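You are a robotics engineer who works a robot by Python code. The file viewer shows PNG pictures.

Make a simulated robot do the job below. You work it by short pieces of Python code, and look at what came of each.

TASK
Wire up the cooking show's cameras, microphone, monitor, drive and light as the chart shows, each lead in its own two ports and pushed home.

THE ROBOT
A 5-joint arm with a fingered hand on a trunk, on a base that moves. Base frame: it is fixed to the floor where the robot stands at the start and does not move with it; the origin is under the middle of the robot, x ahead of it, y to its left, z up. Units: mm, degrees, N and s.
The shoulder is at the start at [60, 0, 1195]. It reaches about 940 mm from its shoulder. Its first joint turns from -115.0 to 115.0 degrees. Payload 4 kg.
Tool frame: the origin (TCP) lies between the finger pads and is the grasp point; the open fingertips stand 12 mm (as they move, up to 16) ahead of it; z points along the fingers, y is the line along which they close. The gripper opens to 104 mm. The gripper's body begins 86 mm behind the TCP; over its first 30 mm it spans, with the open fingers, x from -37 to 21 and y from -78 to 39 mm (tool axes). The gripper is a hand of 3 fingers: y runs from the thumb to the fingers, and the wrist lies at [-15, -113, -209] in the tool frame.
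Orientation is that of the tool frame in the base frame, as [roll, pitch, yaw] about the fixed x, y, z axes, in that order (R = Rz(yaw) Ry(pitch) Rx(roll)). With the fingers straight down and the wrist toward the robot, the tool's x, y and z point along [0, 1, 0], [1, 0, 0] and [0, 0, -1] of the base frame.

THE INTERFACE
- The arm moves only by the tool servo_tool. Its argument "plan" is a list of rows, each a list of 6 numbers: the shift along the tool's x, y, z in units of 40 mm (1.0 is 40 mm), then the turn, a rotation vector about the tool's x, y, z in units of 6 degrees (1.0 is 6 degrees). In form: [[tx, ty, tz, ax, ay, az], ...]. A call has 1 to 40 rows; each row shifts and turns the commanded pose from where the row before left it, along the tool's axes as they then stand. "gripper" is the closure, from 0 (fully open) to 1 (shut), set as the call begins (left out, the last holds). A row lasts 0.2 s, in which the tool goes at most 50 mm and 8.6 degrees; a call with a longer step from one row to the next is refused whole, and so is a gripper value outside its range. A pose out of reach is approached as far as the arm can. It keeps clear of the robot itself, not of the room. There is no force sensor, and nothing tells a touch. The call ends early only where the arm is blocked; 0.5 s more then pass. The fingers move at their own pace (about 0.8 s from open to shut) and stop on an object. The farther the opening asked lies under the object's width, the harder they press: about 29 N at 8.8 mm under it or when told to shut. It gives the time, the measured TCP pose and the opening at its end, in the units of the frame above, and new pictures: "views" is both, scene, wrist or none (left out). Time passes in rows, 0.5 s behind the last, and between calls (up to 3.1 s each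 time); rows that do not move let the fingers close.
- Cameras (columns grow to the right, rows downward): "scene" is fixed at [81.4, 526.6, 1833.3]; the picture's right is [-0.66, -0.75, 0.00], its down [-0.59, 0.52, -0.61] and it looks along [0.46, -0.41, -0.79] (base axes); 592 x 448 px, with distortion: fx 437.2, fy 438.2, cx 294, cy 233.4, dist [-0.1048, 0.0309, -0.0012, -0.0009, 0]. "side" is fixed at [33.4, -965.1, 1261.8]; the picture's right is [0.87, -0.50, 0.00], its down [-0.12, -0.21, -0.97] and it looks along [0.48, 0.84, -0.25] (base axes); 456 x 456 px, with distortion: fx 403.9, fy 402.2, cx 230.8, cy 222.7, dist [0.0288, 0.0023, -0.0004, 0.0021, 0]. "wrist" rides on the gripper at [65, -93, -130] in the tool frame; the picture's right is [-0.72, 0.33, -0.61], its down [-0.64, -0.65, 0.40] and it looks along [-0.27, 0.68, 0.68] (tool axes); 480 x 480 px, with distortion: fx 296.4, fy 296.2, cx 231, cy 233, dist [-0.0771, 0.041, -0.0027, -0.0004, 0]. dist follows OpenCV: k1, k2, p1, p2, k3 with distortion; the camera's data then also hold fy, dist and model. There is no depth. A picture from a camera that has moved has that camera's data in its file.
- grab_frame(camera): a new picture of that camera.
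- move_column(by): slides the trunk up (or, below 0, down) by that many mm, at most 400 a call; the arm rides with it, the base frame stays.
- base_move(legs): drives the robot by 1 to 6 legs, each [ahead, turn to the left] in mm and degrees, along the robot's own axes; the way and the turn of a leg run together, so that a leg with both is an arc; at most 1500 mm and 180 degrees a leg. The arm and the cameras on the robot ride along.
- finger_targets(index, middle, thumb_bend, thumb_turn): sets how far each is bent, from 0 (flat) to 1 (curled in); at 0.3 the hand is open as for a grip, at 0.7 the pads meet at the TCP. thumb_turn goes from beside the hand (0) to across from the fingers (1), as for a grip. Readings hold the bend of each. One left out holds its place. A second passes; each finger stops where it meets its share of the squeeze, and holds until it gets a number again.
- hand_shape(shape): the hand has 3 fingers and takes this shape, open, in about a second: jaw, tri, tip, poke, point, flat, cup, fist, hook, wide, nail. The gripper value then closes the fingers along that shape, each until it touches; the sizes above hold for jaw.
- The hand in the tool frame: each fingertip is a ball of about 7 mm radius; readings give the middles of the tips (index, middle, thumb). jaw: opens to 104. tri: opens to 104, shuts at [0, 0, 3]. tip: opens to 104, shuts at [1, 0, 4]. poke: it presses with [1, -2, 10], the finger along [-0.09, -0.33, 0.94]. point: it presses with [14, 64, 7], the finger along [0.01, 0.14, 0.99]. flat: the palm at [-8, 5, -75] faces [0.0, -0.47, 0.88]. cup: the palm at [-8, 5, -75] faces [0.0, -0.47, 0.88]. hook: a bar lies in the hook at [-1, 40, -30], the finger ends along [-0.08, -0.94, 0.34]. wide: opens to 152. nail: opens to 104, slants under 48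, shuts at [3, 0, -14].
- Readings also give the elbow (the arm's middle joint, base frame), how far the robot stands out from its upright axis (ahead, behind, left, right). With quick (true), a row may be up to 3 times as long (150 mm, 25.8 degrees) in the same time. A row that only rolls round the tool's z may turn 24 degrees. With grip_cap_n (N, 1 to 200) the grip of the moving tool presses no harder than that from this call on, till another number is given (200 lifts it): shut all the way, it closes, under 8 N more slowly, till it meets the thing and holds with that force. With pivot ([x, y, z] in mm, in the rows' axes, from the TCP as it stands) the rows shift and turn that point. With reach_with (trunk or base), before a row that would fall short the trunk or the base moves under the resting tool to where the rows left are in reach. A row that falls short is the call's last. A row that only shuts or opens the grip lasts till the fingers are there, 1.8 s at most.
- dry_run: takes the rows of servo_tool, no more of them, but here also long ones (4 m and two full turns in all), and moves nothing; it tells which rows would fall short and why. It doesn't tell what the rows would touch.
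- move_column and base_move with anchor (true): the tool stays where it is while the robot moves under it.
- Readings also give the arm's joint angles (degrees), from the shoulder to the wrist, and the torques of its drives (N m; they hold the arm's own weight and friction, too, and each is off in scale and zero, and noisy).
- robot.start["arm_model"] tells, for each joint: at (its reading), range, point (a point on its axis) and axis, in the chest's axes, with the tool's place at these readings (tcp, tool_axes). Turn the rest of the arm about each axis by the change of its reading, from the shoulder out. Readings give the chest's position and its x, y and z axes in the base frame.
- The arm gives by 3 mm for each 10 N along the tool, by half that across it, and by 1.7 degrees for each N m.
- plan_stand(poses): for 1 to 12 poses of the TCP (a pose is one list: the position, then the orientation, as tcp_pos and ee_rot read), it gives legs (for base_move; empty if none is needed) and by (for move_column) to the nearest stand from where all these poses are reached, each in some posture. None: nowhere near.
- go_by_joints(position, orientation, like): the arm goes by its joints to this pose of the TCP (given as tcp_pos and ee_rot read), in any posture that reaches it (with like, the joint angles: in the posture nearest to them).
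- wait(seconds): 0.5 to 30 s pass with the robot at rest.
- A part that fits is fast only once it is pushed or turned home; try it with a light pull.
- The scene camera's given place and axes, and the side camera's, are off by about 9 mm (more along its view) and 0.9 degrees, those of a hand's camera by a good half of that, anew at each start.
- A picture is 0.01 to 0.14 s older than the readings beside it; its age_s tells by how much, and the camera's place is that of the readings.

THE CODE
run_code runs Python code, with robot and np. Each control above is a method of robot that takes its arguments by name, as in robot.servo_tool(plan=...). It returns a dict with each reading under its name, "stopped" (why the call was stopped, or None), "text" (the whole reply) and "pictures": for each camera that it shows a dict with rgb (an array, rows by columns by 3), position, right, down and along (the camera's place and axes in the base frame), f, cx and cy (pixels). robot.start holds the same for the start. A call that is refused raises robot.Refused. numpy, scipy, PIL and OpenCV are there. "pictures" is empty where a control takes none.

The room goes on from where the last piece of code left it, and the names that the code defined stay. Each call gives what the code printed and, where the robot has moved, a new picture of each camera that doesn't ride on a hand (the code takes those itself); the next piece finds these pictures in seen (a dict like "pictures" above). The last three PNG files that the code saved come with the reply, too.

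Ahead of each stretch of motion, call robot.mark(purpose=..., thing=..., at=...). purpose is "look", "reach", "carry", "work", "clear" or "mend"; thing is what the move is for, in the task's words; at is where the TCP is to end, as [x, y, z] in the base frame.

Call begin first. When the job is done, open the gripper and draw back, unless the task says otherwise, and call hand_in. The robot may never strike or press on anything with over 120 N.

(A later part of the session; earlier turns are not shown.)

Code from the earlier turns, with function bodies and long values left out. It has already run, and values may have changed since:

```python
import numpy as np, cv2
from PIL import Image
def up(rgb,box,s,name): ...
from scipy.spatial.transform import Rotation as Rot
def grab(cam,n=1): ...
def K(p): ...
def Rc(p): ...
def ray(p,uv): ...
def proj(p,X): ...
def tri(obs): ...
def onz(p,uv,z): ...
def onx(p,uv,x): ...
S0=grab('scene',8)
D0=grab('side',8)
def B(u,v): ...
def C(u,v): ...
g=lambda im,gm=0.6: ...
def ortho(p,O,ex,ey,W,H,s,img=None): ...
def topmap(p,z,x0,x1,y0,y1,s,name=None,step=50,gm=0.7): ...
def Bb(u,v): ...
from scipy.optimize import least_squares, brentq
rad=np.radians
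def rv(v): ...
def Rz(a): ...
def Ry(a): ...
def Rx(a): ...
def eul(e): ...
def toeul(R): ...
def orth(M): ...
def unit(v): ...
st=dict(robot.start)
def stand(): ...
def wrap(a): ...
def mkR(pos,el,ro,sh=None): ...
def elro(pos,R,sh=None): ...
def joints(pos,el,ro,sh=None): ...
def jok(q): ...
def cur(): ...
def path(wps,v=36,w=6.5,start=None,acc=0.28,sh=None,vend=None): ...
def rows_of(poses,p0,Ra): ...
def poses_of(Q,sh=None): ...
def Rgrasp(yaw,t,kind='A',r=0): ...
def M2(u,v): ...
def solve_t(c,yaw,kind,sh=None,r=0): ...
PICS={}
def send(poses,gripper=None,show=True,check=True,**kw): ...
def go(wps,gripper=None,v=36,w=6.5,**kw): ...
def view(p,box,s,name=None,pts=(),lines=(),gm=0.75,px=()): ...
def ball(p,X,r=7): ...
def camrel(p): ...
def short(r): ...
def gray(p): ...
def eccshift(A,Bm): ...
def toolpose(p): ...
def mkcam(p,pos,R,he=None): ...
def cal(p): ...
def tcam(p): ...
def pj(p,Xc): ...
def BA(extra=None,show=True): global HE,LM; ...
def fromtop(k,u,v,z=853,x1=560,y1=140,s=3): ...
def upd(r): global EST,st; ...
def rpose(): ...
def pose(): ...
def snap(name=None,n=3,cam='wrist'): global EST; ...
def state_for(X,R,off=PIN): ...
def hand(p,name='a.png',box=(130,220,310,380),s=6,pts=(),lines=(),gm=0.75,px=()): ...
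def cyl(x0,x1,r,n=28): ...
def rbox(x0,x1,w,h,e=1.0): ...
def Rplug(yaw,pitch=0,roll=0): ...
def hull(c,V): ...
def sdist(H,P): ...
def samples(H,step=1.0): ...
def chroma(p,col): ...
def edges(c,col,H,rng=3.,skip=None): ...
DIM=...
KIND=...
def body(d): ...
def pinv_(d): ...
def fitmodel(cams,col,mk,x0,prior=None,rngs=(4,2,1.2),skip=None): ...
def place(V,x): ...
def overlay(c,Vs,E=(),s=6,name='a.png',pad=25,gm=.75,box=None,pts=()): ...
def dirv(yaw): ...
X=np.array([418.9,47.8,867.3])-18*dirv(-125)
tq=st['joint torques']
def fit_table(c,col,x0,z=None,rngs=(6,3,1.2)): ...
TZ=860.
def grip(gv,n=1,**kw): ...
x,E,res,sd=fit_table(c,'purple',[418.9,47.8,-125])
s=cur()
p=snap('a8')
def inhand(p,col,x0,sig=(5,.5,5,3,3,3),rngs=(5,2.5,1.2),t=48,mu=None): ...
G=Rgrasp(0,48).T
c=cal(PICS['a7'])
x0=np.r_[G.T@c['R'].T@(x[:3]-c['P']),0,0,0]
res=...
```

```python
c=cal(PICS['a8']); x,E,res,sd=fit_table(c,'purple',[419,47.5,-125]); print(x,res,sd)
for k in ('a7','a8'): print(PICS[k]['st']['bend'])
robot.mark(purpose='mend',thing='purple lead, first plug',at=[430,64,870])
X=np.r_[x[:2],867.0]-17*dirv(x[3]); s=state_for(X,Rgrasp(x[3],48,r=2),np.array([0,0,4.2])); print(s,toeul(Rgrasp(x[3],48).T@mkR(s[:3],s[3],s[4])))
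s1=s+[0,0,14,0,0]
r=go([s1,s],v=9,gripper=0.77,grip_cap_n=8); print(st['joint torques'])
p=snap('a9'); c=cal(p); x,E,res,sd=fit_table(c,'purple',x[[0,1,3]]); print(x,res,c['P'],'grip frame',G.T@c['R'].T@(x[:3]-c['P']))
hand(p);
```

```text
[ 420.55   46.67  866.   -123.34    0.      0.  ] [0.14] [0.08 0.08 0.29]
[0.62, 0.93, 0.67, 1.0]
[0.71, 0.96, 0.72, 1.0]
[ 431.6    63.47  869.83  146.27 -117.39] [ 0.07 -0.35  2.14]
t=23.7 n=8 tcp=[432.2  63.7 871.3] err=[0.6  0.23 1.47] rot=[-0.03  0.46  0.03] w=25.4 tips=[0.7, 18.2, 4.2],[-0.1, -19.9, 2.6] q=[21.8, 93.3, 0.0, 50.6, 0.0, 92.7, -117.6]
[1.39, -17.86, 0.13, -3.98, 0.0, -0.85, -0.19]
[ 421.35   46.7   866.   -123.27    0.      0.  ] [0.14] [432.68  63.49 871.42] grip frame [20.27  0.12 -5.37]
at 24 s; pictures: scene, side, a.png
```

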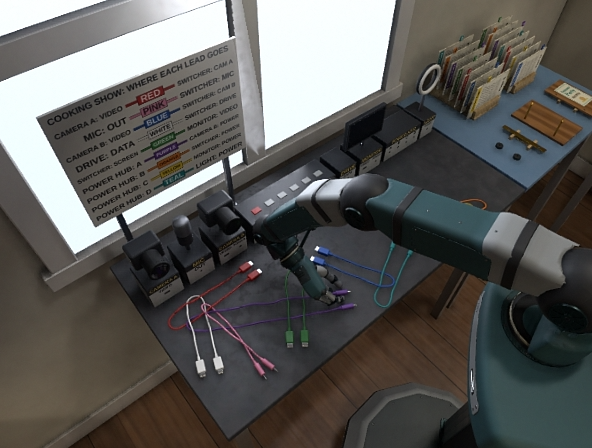

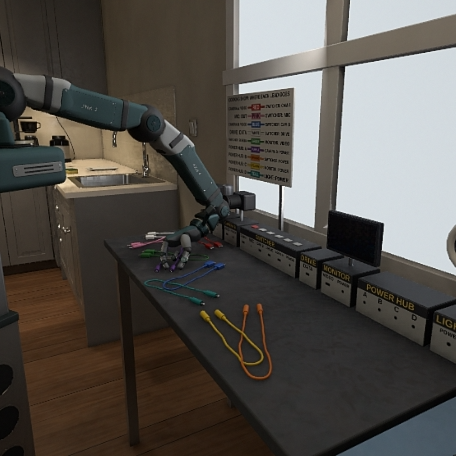

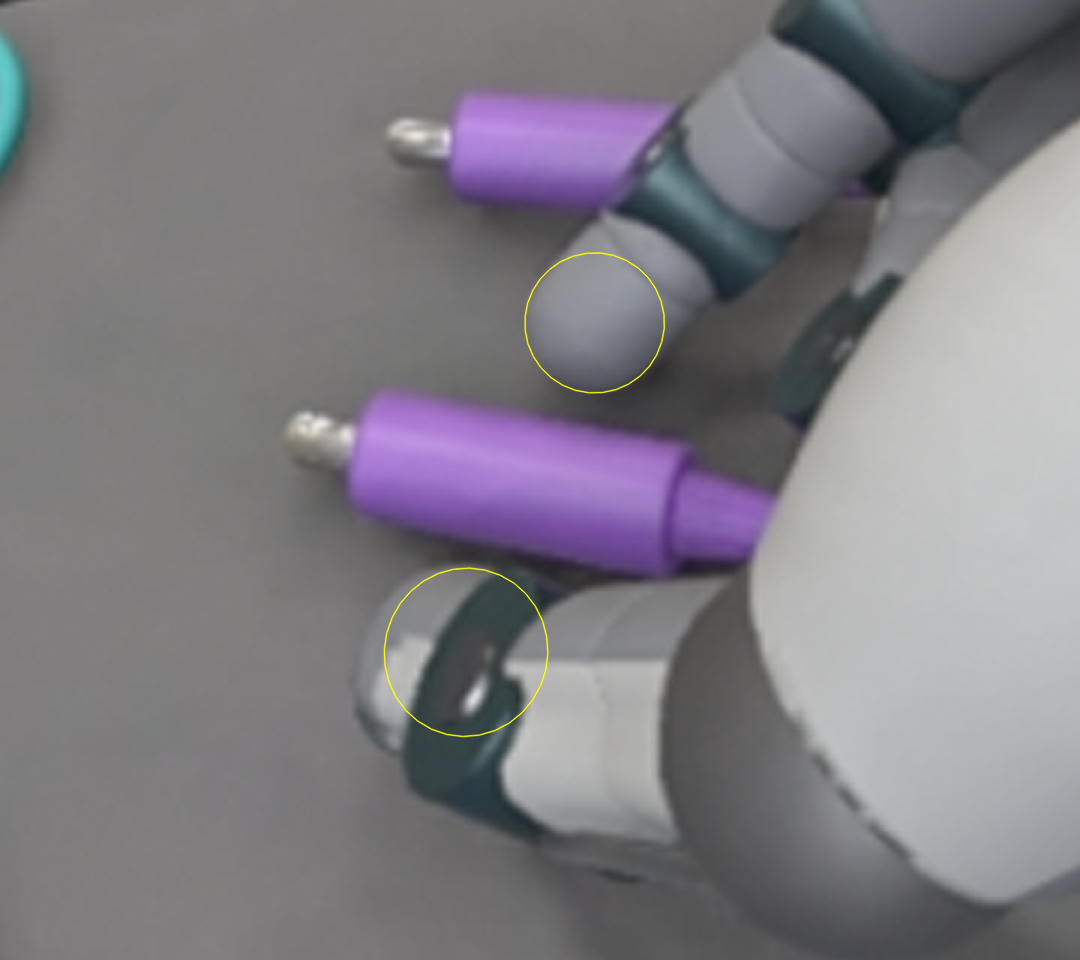

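```python
grip(1.0,grip_cap_n=8)
p=snap('a10'); A=hand(p,None,box=(160,240,280,350))
xx,sd,E,res=inhand(p,'purple',[20,0,-5,0,0,0],sig=(5,.1,5,5,5,.1)); print(xx,res)
robot.mark(purpose='carry',thing='purple lead to POWER HUB A',at=[660,-415,893])
s=cur(); s[2]+=14; r=go([s],v=8); print(st['joint torques'],st['bend'])
p=snap('a11'); Bm=hand(p,None,box=(160,240,280,350)); Image.fromarray(np.hstack([A,Bm])).save('a.png')
xx,sd,E,res=inhand(p,'purple',xx,sig=(5,.1,5,5,5,.1)); print(xx,res)
```

```text
t=25.6 tcp=[430.9, 64.1, 870.5] w=7.2 tips=[[1.1, 10.4, 3.3], [-9.1, -2.5, -53.1], [0.2, -11.6, 2.6]] bend=[0.67, 0.97, 0.67, 1.0] tq=[0.67, -19.96, 0.11, -5.23, -0.03, -0.92, -0.25]
[19.78  0.02 -6.63 -0.77 -1.8  -0.  ] [0.16]
t=27.6 n=5 tcp=[433.1  63.5 880.5] err=[ 2.53 -0.37 -4.43] rot=[ 0.16 -0.35 -0.07] w=6.6 tips=[1.1, 10.4, 3.3],[-0.2, -11.7, 3.7] q=[21.9, 91.0, 0.0, 53.4, 0.0, 91.8, -117.3]
[-0.27, -22.39, 0.13, -4.01, -0.05, 1.06, 0.05] [0.67, 0.99, 0.67, 1.0]
[20.32  0.04 -8.76  2.21 -2.25 -0.  ] [0.13]
at 28 s; pictures: scene, side, a.png
```

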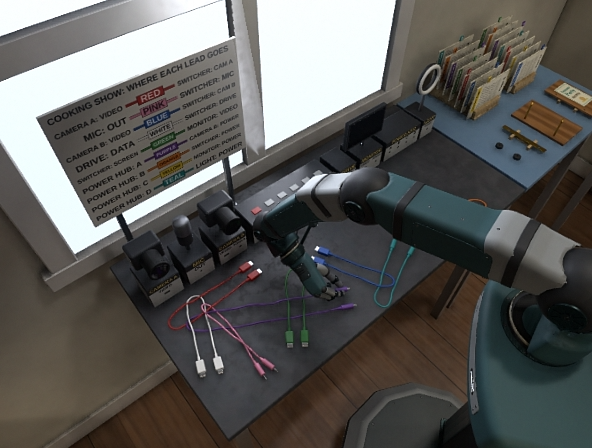

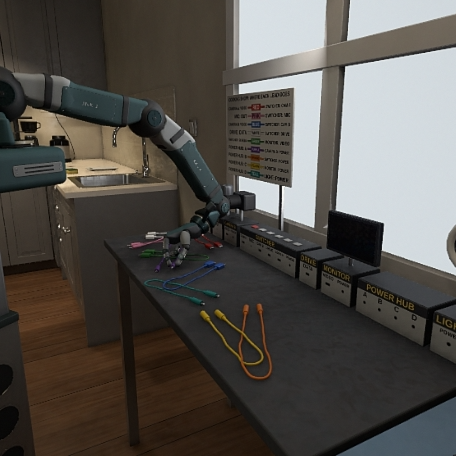

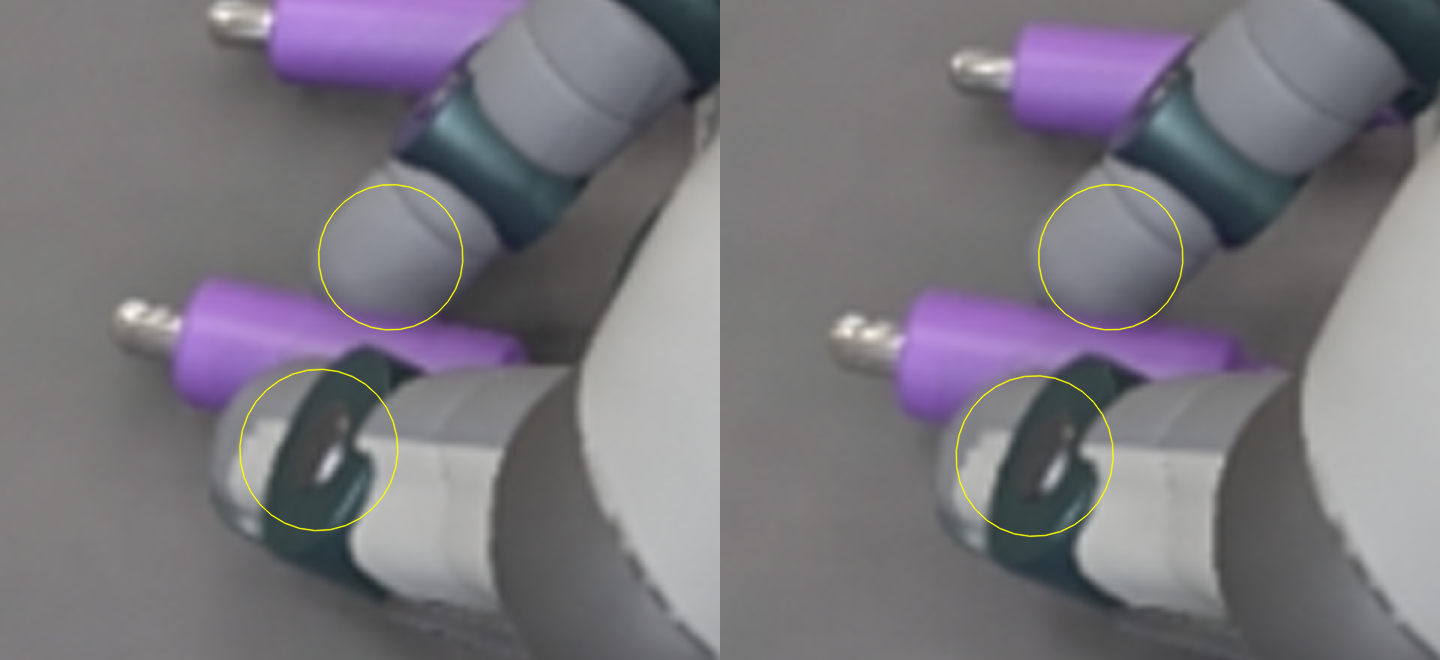

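```python
p=snap('a12',6); Bm=hand(p,None,box=(160,240,280,350)); 
xx,sd,E,res=inhand(p,'purple',xx,sig=(5,.1,5,5,5,.1)); print(xx,res)
for k in ('a9','a10','a11','a12'):
    c=cal(PICS[k]); x2,E,res,sd=fit_table(c,'purple',[382.8,64.6,-119.2]); print(k,c['P'],x2)
D=snap('d2',8,'side'); A=view(D,(150,235,210,290),12,gm=0.6); Image.fromarray(np.hstack([A,Bm])).save('a.png')
```

```text
[20.37  0.07 -8.76  2.58 -1.77 -0.  ] [0.15]
a9 [432.68  63.49 871.42] [ 382.7    64.3   866.   -118.38    0.      0.  ]
a10 [430.57  63.87 870.93] [ 381.52   64.65  866.   -118.07    0.      0.  ]
a11 [433.65  62.96 880.42] [ 383.97   64.78  866.   -118.26    0.      0.  ]
a12 [433.65  62.96 880.42] [ 383.99   64.67  866.   -118.12    0.      0.  ]
at 28 s; pictures: a.png
```

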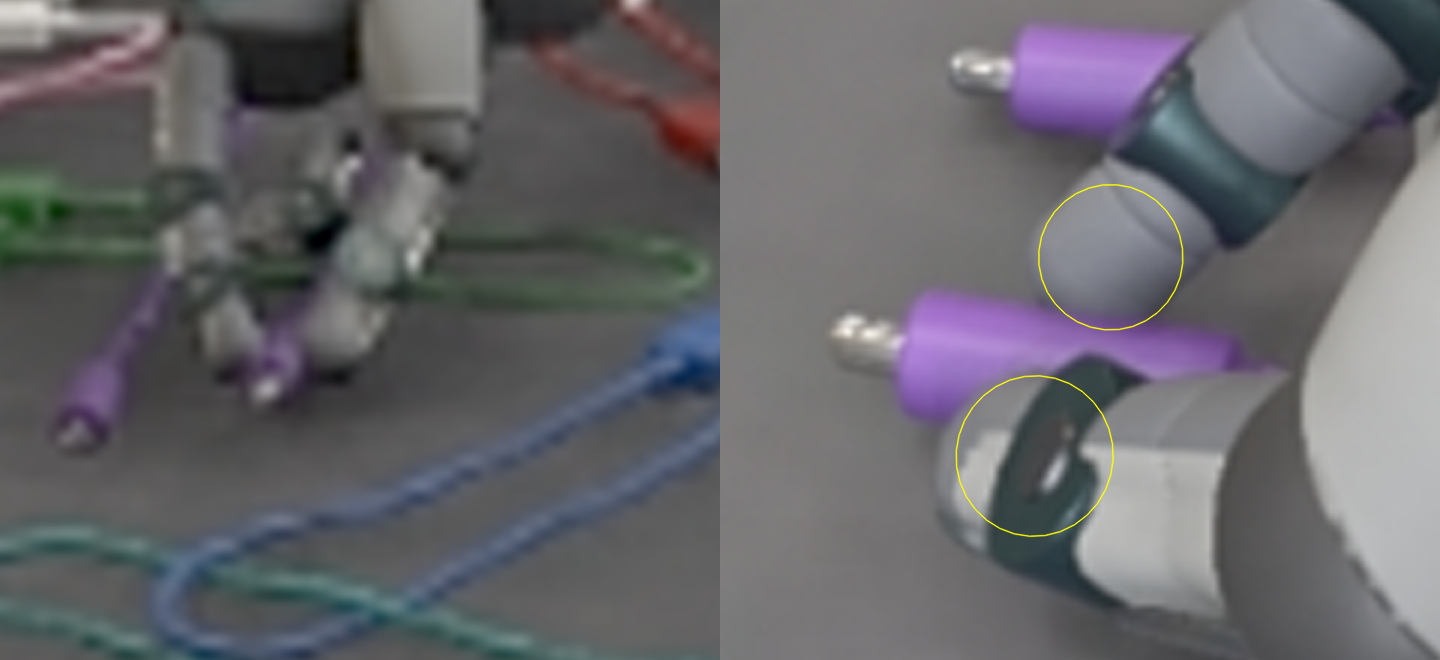

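```python
def solve_state(X,dv,xin,guess,t=48):
    """state that puts the plug's front (in-hand pose xin) at X, pointing along dv"""
    G=Rgrasp(0,t).T; ft=G@xin[:3]; at=G@Rplug(*xin[3:6])[:,0]
    def f(s):
        R=mkR(s[:3],s[3],s[4]); return np.r_[s[:3]+R@ft-X,100*(R@at-dv)]
    s=least_squares(f,guess); assert s.cost<1e-3,s.cost; return s.x
def plugpose(s,xin,t=48):
    G=Rgrasp(0,t).T; R=mkR(s[:3],s[3],s[4]); M=R@G@Rplug(*xin[3:6]); e=Rot.from_matrix(M).as_euler('ZYX',degrees=True); return np.r_[s[:3]+R@G@xin[:3],e[0],-e[1],e[2]]
xin=np.array([20.3,0,-8,0,0,0])
s1=solve_state(np.array([590,-170,925]),dirv(-2),xin,[560,-170,930,45,-30]); print(s1,plugpose(s1,xin),joints(s1[:3],*s1[3:]))
s2=solve_state(np.array([675,-415,895]),dirv(-2),xin,s1); print(s2,plugpose(s2,xin),joints(s2[:3],*s2[3:]))
s0=cur()
r=go([s0+[10,-8,35,-10,4],[500,-50,935,90,-65],s1],v=26,w=6); print(st['joint torques'],st['bend'])
p=snap('b1',4); up(p['rgb'],(0,0,480,480),2,'a.png')
xx,sd,E,res=inhand(p,'purple',xx,sig=(5,.1,5,5,5,.1)); print(xx,res)
```

```text
[ 569.96 -162.23  921.25  -51.44  -33.95] [ 590.   -170.    925.     -2.      0.   -117.93] [  52.05  125.9    39.47 -126.82  -33.95  678.41]
[ 654.99 -406.45  893.46  -43.88  -11.43] [ 675.   -415.    895.     -2.      0.   -101.08] [   nan    nan    nan    nan    nan 790.35]
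JOINT [ 557.2  -144.36  928.65  -12.52  -36.13] [  50.57   92.99   99.15 -114.66  -36.13  506.95]
Traceback (most recent call last):
  File "code26", line 14, in <module>
    r=go([s0+[10,-8,35,-10,4],[500,-50,935,90,-65],s1],v=26,w=6); print(st['joint torques'],st['bend'])
  File "code9", line 26, in go
    if not jok(j): print('JOINT',q,j); raise RuntimeError('joint limit')
                                       ^^^^^^^^^^^^^^^^^^^^^^^^^^^^^^^^^
RuntimeError: joint limit
at 28 s; pictures: none, as the robot has not moved
```

```python
def solve_state(X,dv,xin,guess=None,t=48,sh=None):
    G=Rgrasp(0,t).T; ft=G@xin[:3]; at=G@Rplug(*xin[3:6])[:,0]
    def f(s):
        R=mkR(s[:3],s[3],s[4],sh); return np.r_[s[:3]+R@ft-X,100*(R@at-dv)]
    s=least_squares(f,np.r_[X-20*dv,40,75] if guess is None else guess); assert s.cost<1e-3 and s.x[3]>0,(s.cost,s.x); return s.x
s1=solve_state(np.array([590,-170,925]),dirv(-2),xin); print(s1,plugpose(s1,xin),joints(s1[:3],*s1[3:]))
s2=solve_state(np.array([675,-415,895]),dirv(-2),xin); print(s2,plugpose(s2,xin),joints(s2[:3],*s2[3:]))
s0=cur()
r=go([s0+[8,-4,38,-12,8],[480,-20,945,90,-30],s1],v=26,w=7); print(st['joint torques'],st['bend'])
p=snap('b1',4); up(p['rgb'],(0,0,480,480),2,'a.png')
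xx,sd,E,res=inhand(p,'purple',xx,sig=(5,.1,5,5,5,.1)); print(xx,res)
```

```text
[ 569.57 -173.3   931.92   49.82   94.61] [ 590.   -170.    925.     -2.      0.     30.08] [ 57.34  62.2  111.78 -34.15  94.61 451.13]
[ 654.64 -416.22  902.76   41.6    74.65] [ 675.   -415.    895.     -2.     -0.     13.96] [ 71.74  83.17  62.52 -14.09  74.65 632.  ]
t=37.4 n=42 tcp=[ 570.3 -172.8  932.3] err=[0.73 0.5  0.38] rot=[-0.1   0.09  0.29] w=0.0 tips=[1.9, 2.5, 4.3],[0.2, -7.7, 4.1] q=[57.3, 62.1, 0.0, 112.0, 0.0, -34.2, 94.4]
[-0.3, -19.75, 0.31, -2.24, 0.01, -0.84, 0.04] [0.69, 0.93, 0.7, 1.0]
Traceback (most recent call last):
  File "code27", line 12, in <module>
    xx,sd,E,res=inhand(p,'purple',xx,sig=(5,.1,5,5,5,.1)); print(xx,res)
                ~~~~~~^^^^^^^^^^^^^^^^^^^^^^^^^^^^^^^^^^^
  File "code22", line 8, in inhand
    return fitmodel([c],col,lambda x:place(V,x)@G.T,x0,prior=lambda x:(x-mu)/sig,rngs=rngs)
  File "code19", line 49, in fitmodel
    s=least_squares(f,x,diff_step=None,x_scale=1.0); x=s.x
  File "code19", line 47, in f
    V=mk(x); r=[sdist(hull(c,V),e)/0.5 for c,e in zip(cams,E) if len(e)]; r=np.concatenate(r); r=np.sign(r)*np.sqrt(np.log1p(r*r/(1+(rng>2)*3)))
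                                                                            ~~~~~~~~~~~~~~^^^
ValueError: need at least one array to concatenate
at 38 s; pictures: scene, side, a.png
```

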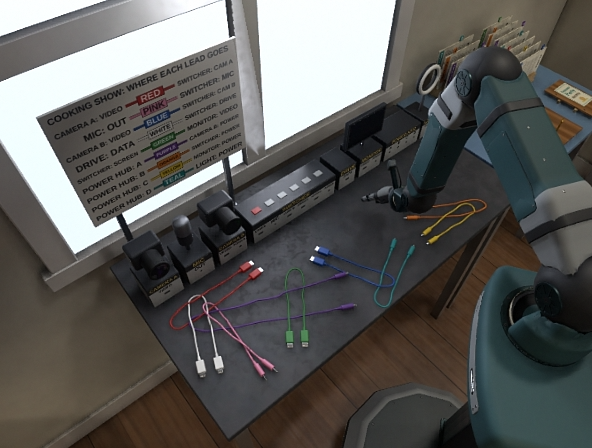

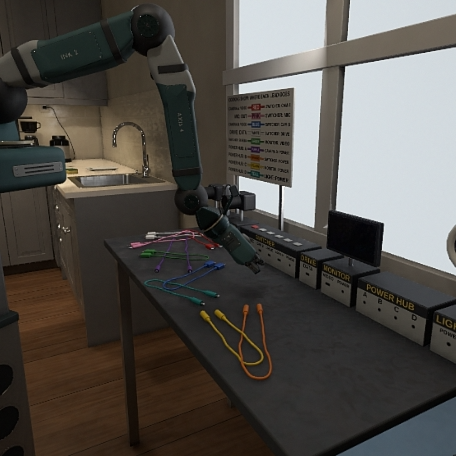

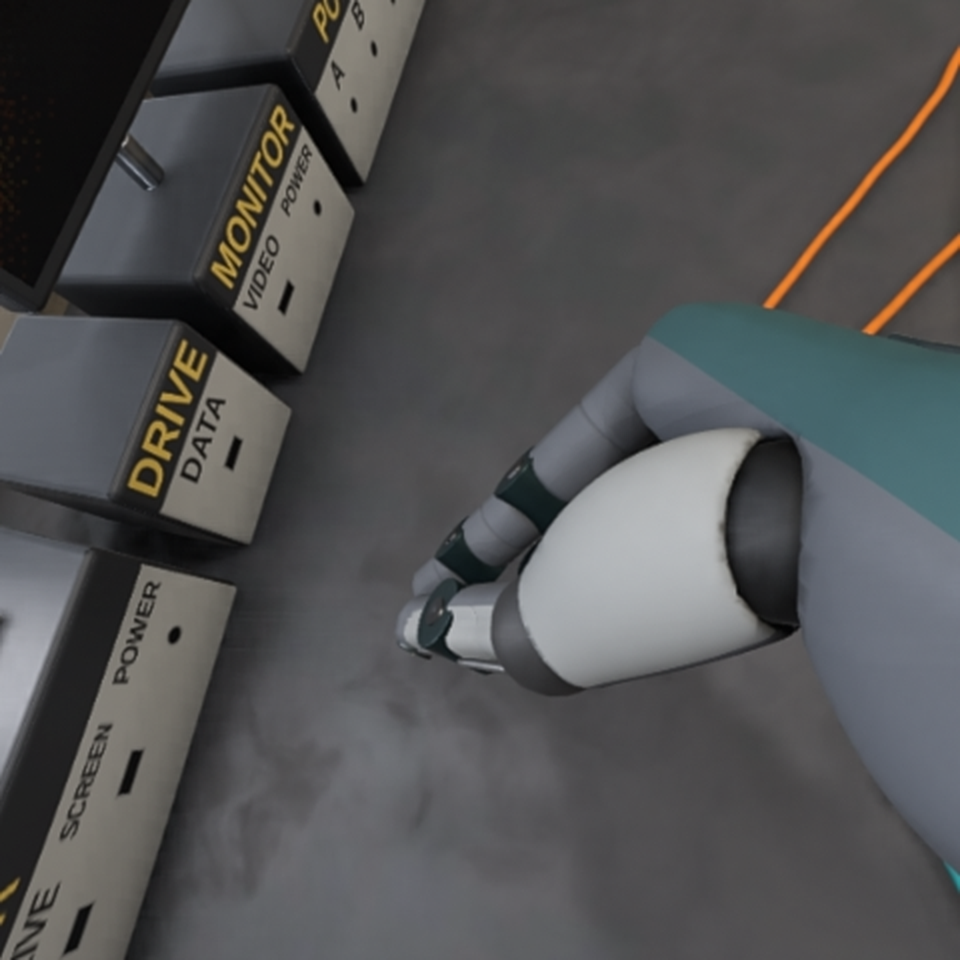

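```python
robot.mark(purpose='mend',thing='purple lead, first plug',at=[465,40,870])
r=upd(robot.hand_shape(shape='nail')); print(st['gripper_width'],st['fingertips'],st['bend'])
grip(0.76)
p=snap('n1',4); A=hand(p,None,box=(160,200,320,380),s=5,gm=0.6)
S=snap('s2',8,'scene'); D=snap('d3',8,'side')
Bm=view(S,(350,160,430,250),10,gm=0.5); Image.fromarray(np.hstack([A,Bm])).save('a.png')
topmap(S,866,340,560,-60,200,4,'b.png',step=20);
```

```text
93.3 [[-0.4, 54.4, 2.8], [-8.7, -3.8, -48.4], [0.1, -55.7, 2.9]] [0.33, 0.93, 0.34, 0.98]
t=41.1 tcp=[570.1, -172.8, 932.7] w=25.4 tips=[[1.8, 18.3, -13.6], [-8.7, -3.8, -48.4], [1.6, -19.5, -16.3]] bend=[0.72, 0.93, 0.5, 1.0] tq=[-0.37, -19.03, 0.15, -2.6, -0.02, -0.73, -0.01]
at 41 s; pictures: scene, side, a.png, b.png
```

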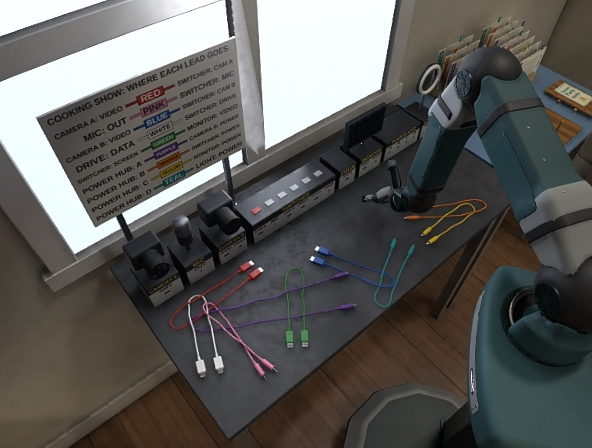

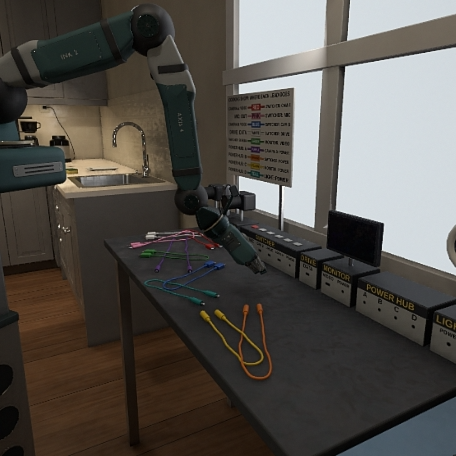

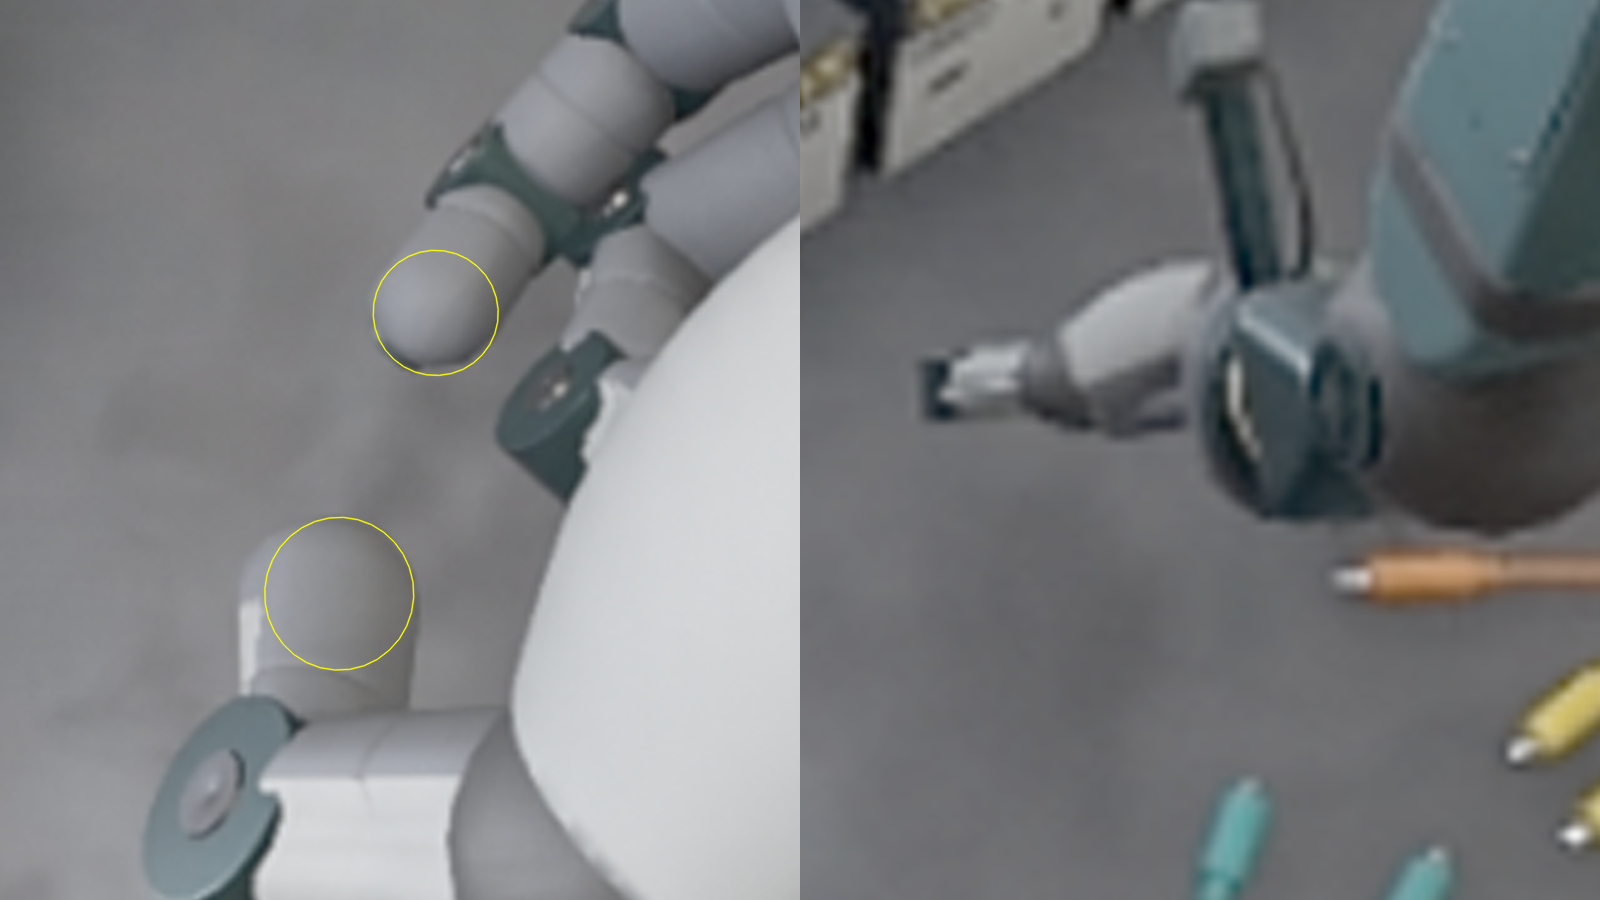

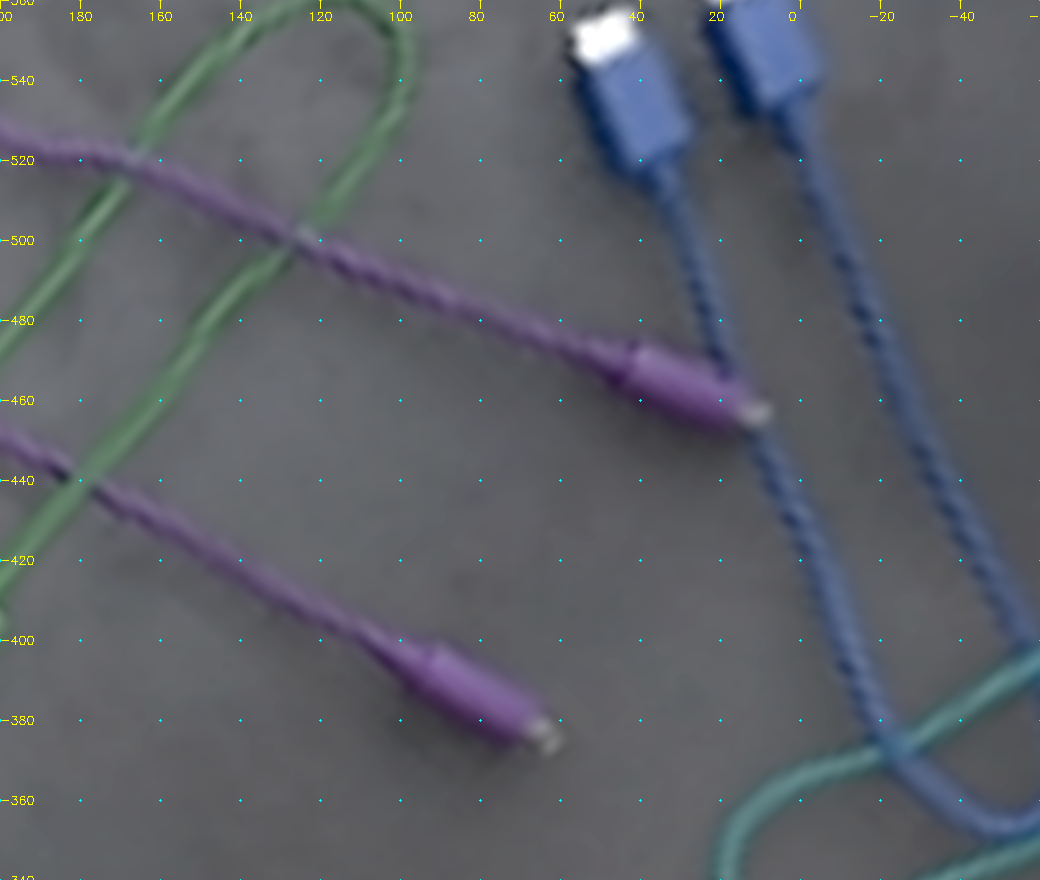

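```python
p=snap('n1',16)
def enh(p,box,s,lo=None,hi=None):
    im=p['f32']; x0,y0,x1,y1=box; a=im[y0:y1,x0:x1]; lo=np.percentile(a,1) if lo is None else lo; hi=np.percentile(a,99) if hi is None else hi
    a=np.clip((a-lo)/(hi-lo),0,1)*255; return cv2.resize(a.astype(np.float32),None,fx=s,fy=s,interpolation=cv2.INTER_CUBIC).clip(0,255).astype(np.uint8)
A=enh(p,(220,225,280,285),10); Bm=enh(p,(190,290,250,350),10); Cm=enh(PICS['b1'],(185,275,245,335),10); Dm=enh(PICS['a1'],(175,310,235,370),10)
Image.fromarray(np.vstack([np.hstack([A,Bm]),np.hstack([Cm,Dm])])).save('a.png')
Image.fromarray(np.hstack([enh(S0,(272,395,327,445),12),enh(PICS['s1'],(300,240,355,290),12)])).save('b.png')
```

```text
at 41 s; pictures: a.png, b.png
```

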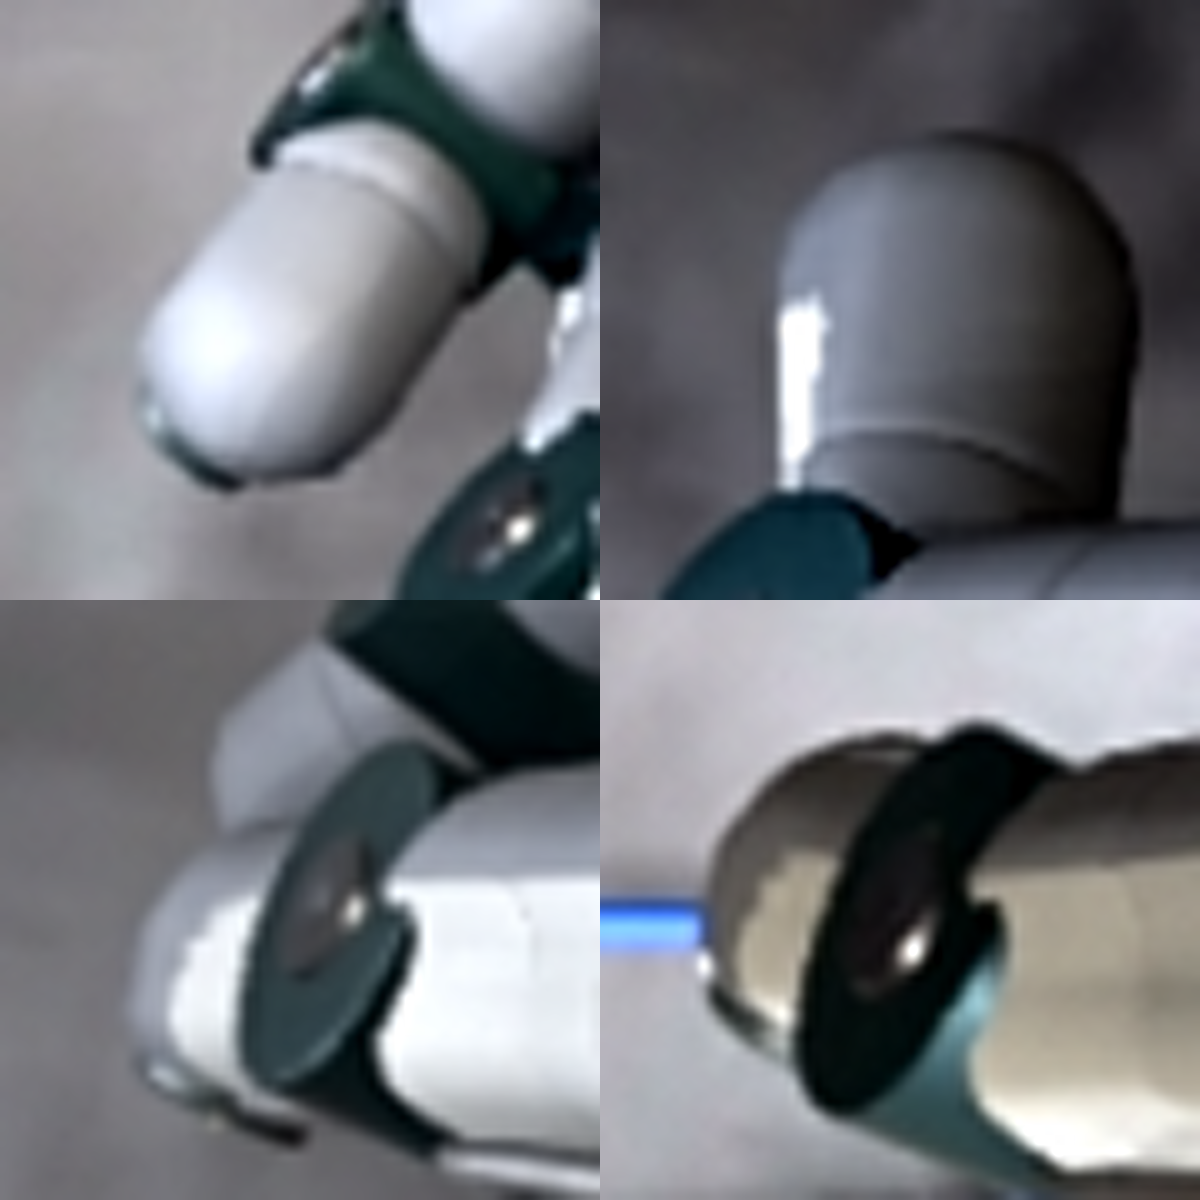

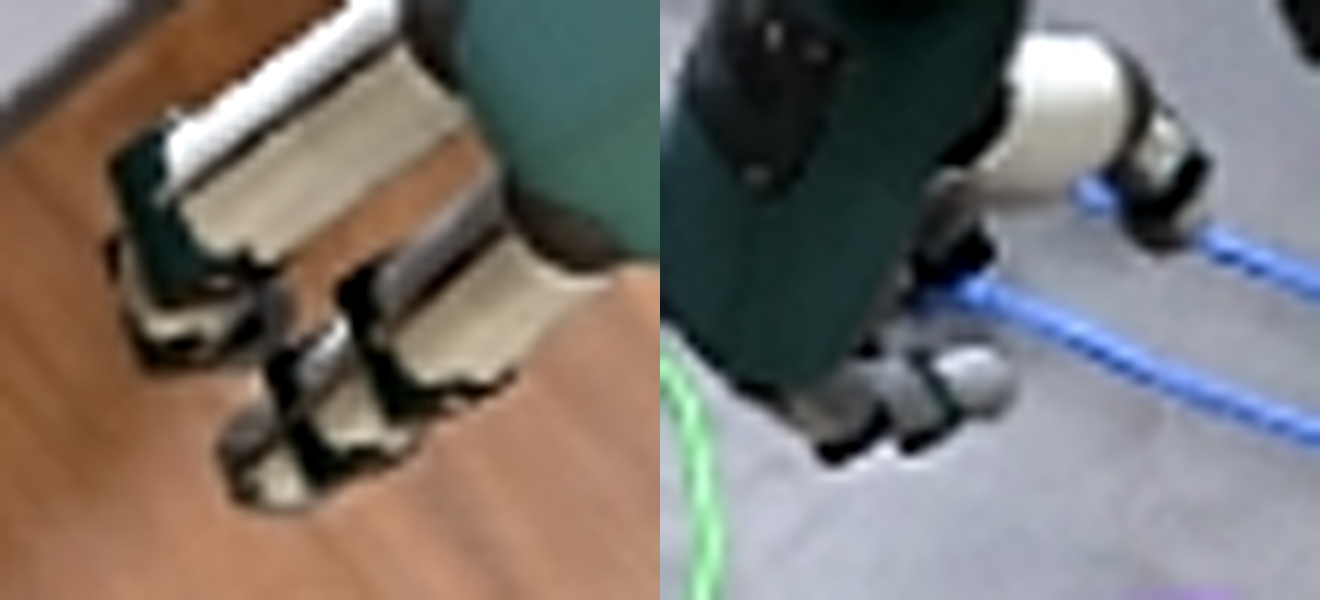

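```python
A=view(PICS['a4'],(170,160,350,390),4,gm=.6); Bm=view(PICS['n1'],(170,160,350,390),4,gm=.6); Image.fromarray(np.hstack([A,Bm])).save('a.png')
c3=cal(PICS['a3']); c1=cal(PICS['a1'])
ims=[]
for col,x0 in (('green',[411,259,143]),('green',[388,229,145]),('white',[492,450,160]),('white',[472,414,163]),('pink',[392,345,176]),('pink',[392,321,-171])):
    ims.append(topmap(c3,866,x0[0]-30,x0[0]+50,x0[1]-45,x0[1]+35,5,step=10))
Image.fromarray(np.vstack([np.hstack(ims[:3]),np.hstack(ims[3:])])).save('b.png')
```

```text
at 41 s; pictures: a.png, b.png
```

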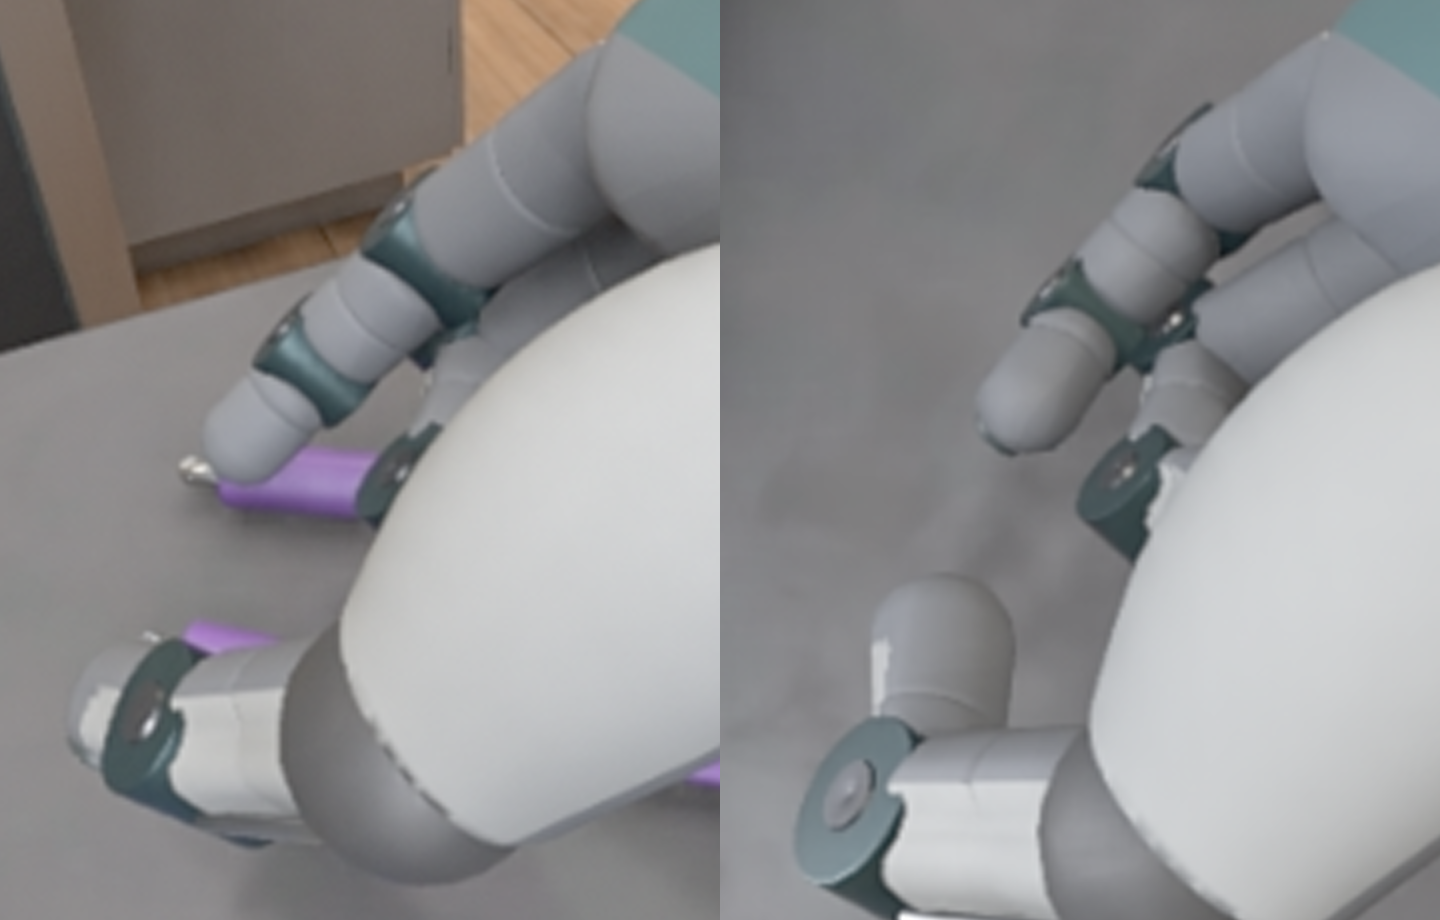

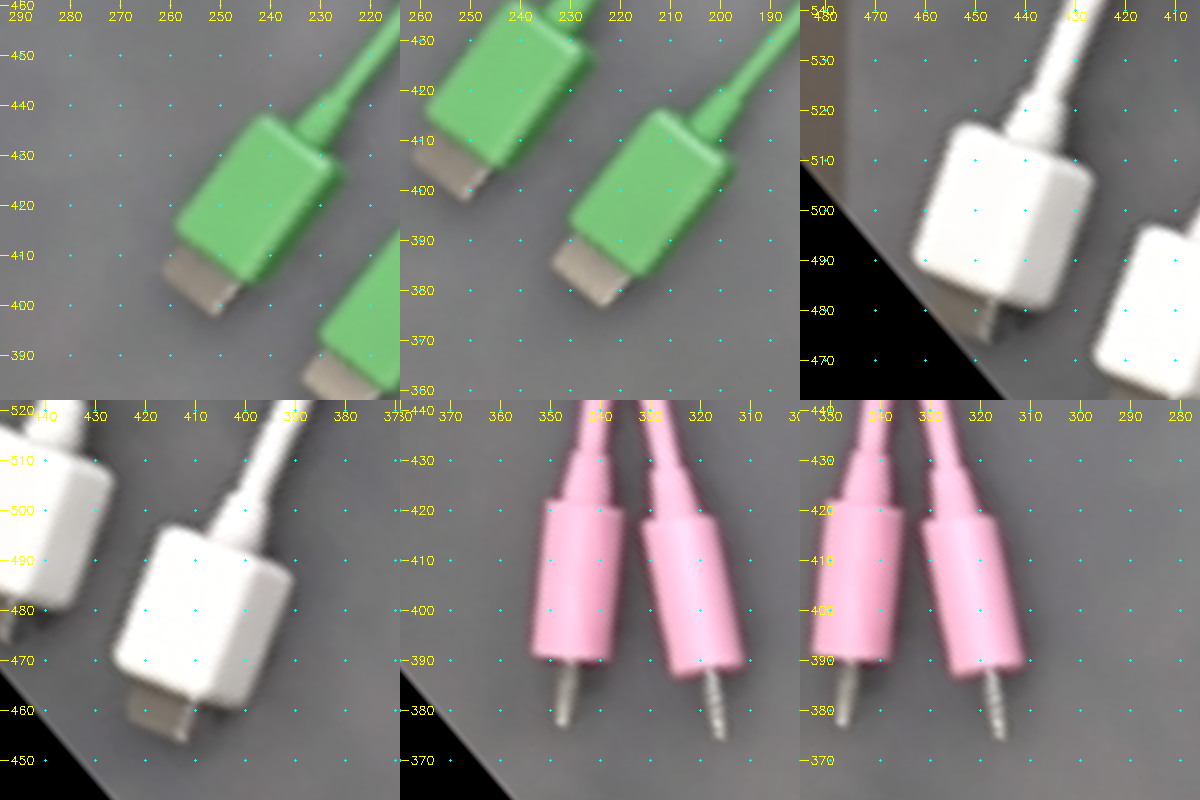

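```python
tc=tcam(PICS['a4'])
def J(u,v,x): return onx(tc,(170+(u+.5)/4-.5,160+(v+.5)/4-.5),x).round(1)
print('tip  idx DIP',J(285,328,10),'PIP',J(400,212,13),' thumb IP',J(147,715,10),' mid DIP',J(400,474,-1))
print('nail idx DIP',J(1052-720,288,11),'PIP',J(1172-720,150,14),' thumb IP',J(848-720,793,11),' mid DIP',J(1124-720,472,-1),'mid PIP',J(1176-720,320,-1))
for col,x0 in (('green',[411,251,143,30,20,10]),('green',[389,222,145,30,20,10]),('white',[485,448,160,30,18,10]),('white',[465,412,163,30,18,10])):
    mk=lambda x: place(rbox(-x[3],0,x[4],x[5],1.2),[x[0],x[1],TZ+x[5]/2,x[2],0,0])
    x,sd,E,res=fitmodel([c3],col,mk,x0,rngs=(4,2,1.2)); print(col,x,sd,res)
for x0 in ([390,345.5,176,30,6],[388,318.5,-171,30,6]):
    mk=lambda x: place(cyl(-x[3],0,x[4]),[x[0],x[1],TZ+x[4],x[2],0,0])
    x,sd,E,res=fitmodel([c3],'pink',mk,x0,rngs=(4,2,1.2)); print('pink',x,sd,res)
# devices: side camera against the scene camera and the first wrist picture
cb=cal(PICS['b1']); c0=cal(PICS['a0'])
P={'drive':[(cb,(116.5,227)),(D0,C(830,776)),(S0,B(741,357))],'monV':[(cb,(142.5,149)),(D0,C(911,817)),(S0,B(795,324))],'hubA':[(cb,(176.5,52)),(D0,C(1057,889)),(S0,B(870,276))],
'swDrive':[(cb,(39,463.5)),(c3,(486/1.5,691/1.5))]}
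for k,o in P.items(): print(k,*tri(o[:2]),tri(o[1:])[0] if len(o)>2 else '')
print('mon top L',tri([(S0,B(737,187)),(D0,C(917,521))]),'top R',tri([(S0,B(857,131)),(D0,C(1122,572))]),'bottom R',tri([(S0,B(850,208)),(D0,C(1108,745))]))
print('camB lens',tri([(S0,B(396,496)),(D0,C(502,492))]),'camA lens',tri([(S0,B(180,631)),(D0,C(402,454))]),'camB top fr',tri([(S0,B(402,422)),(D0,C(587,457))]))
print('ring',onx(S0,B(988,60),715),onx(S0,B(1005,15),715),onx(S0,B(965,103),715),'post',onz(S0,B(960,150),930))
```

```text
tip  idx DIP [ 10.   27.9 -13.2] PIP [ 13.   33.9 -37.6]  thumb IP [ 10.  -36.3 -21.2]  mid DIP [ -1.   -0.2 -35.4]
nail idx DIP [ 11.   29.  -23.9] PIP [ 14.   39.7 -46.4]  thumb IP [ 11.  -46.2 -26. ]  mid DIP [ -1.   -0.1 -36.1] mid PIP [ -1.   26.  -37.2]
green [409.78 251.21 142.11  29.41  17.59  10.72] [0.15 0.43 0.59 0.28 0.65 1.45] [0.13]
green [388.2  222.86 141.54  29.42  17.35  11.12] [0.13 0.42 0.49 0.31 0.53 1.64] [0.07]
white [484.51 449.26 160.18  29.78  16.38  12.1 ] [0.84 2.67 0.7  0.33 5.54 4.55] [0.1]
white [464.6  413.14 158.69  29.75  15.76  12.82] [0.42 1.47 0.68 0.27 3.06 2.84] [0.08]
pink [390.22 346.05 174.28  31.07   6.17] [0.15 0.16 0.51 0.34 0.06] [0.06]
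pink [ 388.25  318.44 -168.63   30.2     6.18] [0.16 0.15 0.5  0.38 0.06] [0.07]
drive [ 693.42 -217.69  881.5 ] [np.float64(3.509718748696496), np.float64(3.509718748696234)] [ 686.86 -222.51  882.61]
monV [ 689.67 -296.06  883.37] [np.float64(4.250044429297873), np.float64(4.250044429297968)] [ 683.25 -299.55  883.29]
hubA [ 684.04 -413.07  886.57] [np.float64(4.76882162453317), np.float64(4.768821624533175)] [ 679.17 -414.62  885.13]
swDrive [688.31 -40.66 898.93] [np.float64(1.1574566902752217), np.float64(1.1574566902752774)] 
mon top L (array([ 732.88, -242.76, 1052.72]), [np.float64(6.204487480594942), np.float64(6.20448748059473)]) top R (array([ 722.33, -402.57, 1052.97]), [np.float64(1.6344348435876674), np.float64(1.634434843587658)]) bottom R (array([ 716.97, -407.89,  957.88]), [np.float64(0.9742047267082055), np.float64(0.9742047267086306)])
camB lens (array([684.74, 196.86, 997.64]), [np.float64(4.289340287927677), np.float64(4.289340287927822)]) camA lens (array([688.7 , 399.5 , 998.02]), [np.float64(3.2446268819732045), np.float64(3.2446268819732915)]) camB top fr (array([ 734.39,  152.87, 1024.86]), [np.float64(3.154459248903887), np.float64(3.1544592489036796)])
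ring [ 715.   -607.77 1055.22] [ 715.   -618.83 1104.43] [ 715.   -582.65 1012.36] post [ 724.83 -615.05  930.  ]
at 41 s; pictures: none, as the robot has not moved
```

```python
def ft(**kw):
    r=upd(robot.finger_targets(**kw)); print(f"t={st['time']} w={st['gripper_width']} tips={st['fingertips']} bend={st['bend']} shape={st.get('shape')}"); return r
r=ft(index=0.77,middle=1.0,thumb_bend=0.52); print(r['text'])
p=snap('f1',4); hand(p,box=(170,160,350,390),s=4,gm=.6);
```

```text
t=42.4 w=18.0 tips=[[5.9, 11.9, -10.2], [-10.3, -7.3, -56.3], [-1.1, -20.6, -5.0]] bend=[0.73, 0.99, 0.52, 1.0] shape=fingers
time: 42.4
tcp_pos: [570.1, -172.8, 932.7]
ee_rot: [-139.3, -40.0, -30.7]
gripper_width: 18.0
shape: fingers
bend: [0.73, 0.99, 0.52, 1.0]
fingertips: [[5.9, 11.9, -10.2], [-10.3, -7.3, -56.3], [-1.1, -20.6, -5.0]]
joint angles: [57.3, 62.0, 0.0, 112.1, 0.0, -34.2, 94.4]
joint torques: [-0.17, -19.14, 0.11, -2.64, -0.02, -0.75, 0.04]
elbow: [337.7, -98.1, 1450.3]
trunk travel left (down, up): [-838.0, 152.0]
robot x, y, heading: [-3.9, -0.7, 32.1]
stands out: [408.0, 286.0, 326.0, 496.0]
chest position: [-0.5, 0.1, 1323.6]
chest axes: [[0.8455, 0.5339, 0.0], [-0.5339, 0.8455, 0.0001], [0.0001, -0.0001, 1.0]]
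at 42 s; pictures: scene, side, a.png
```

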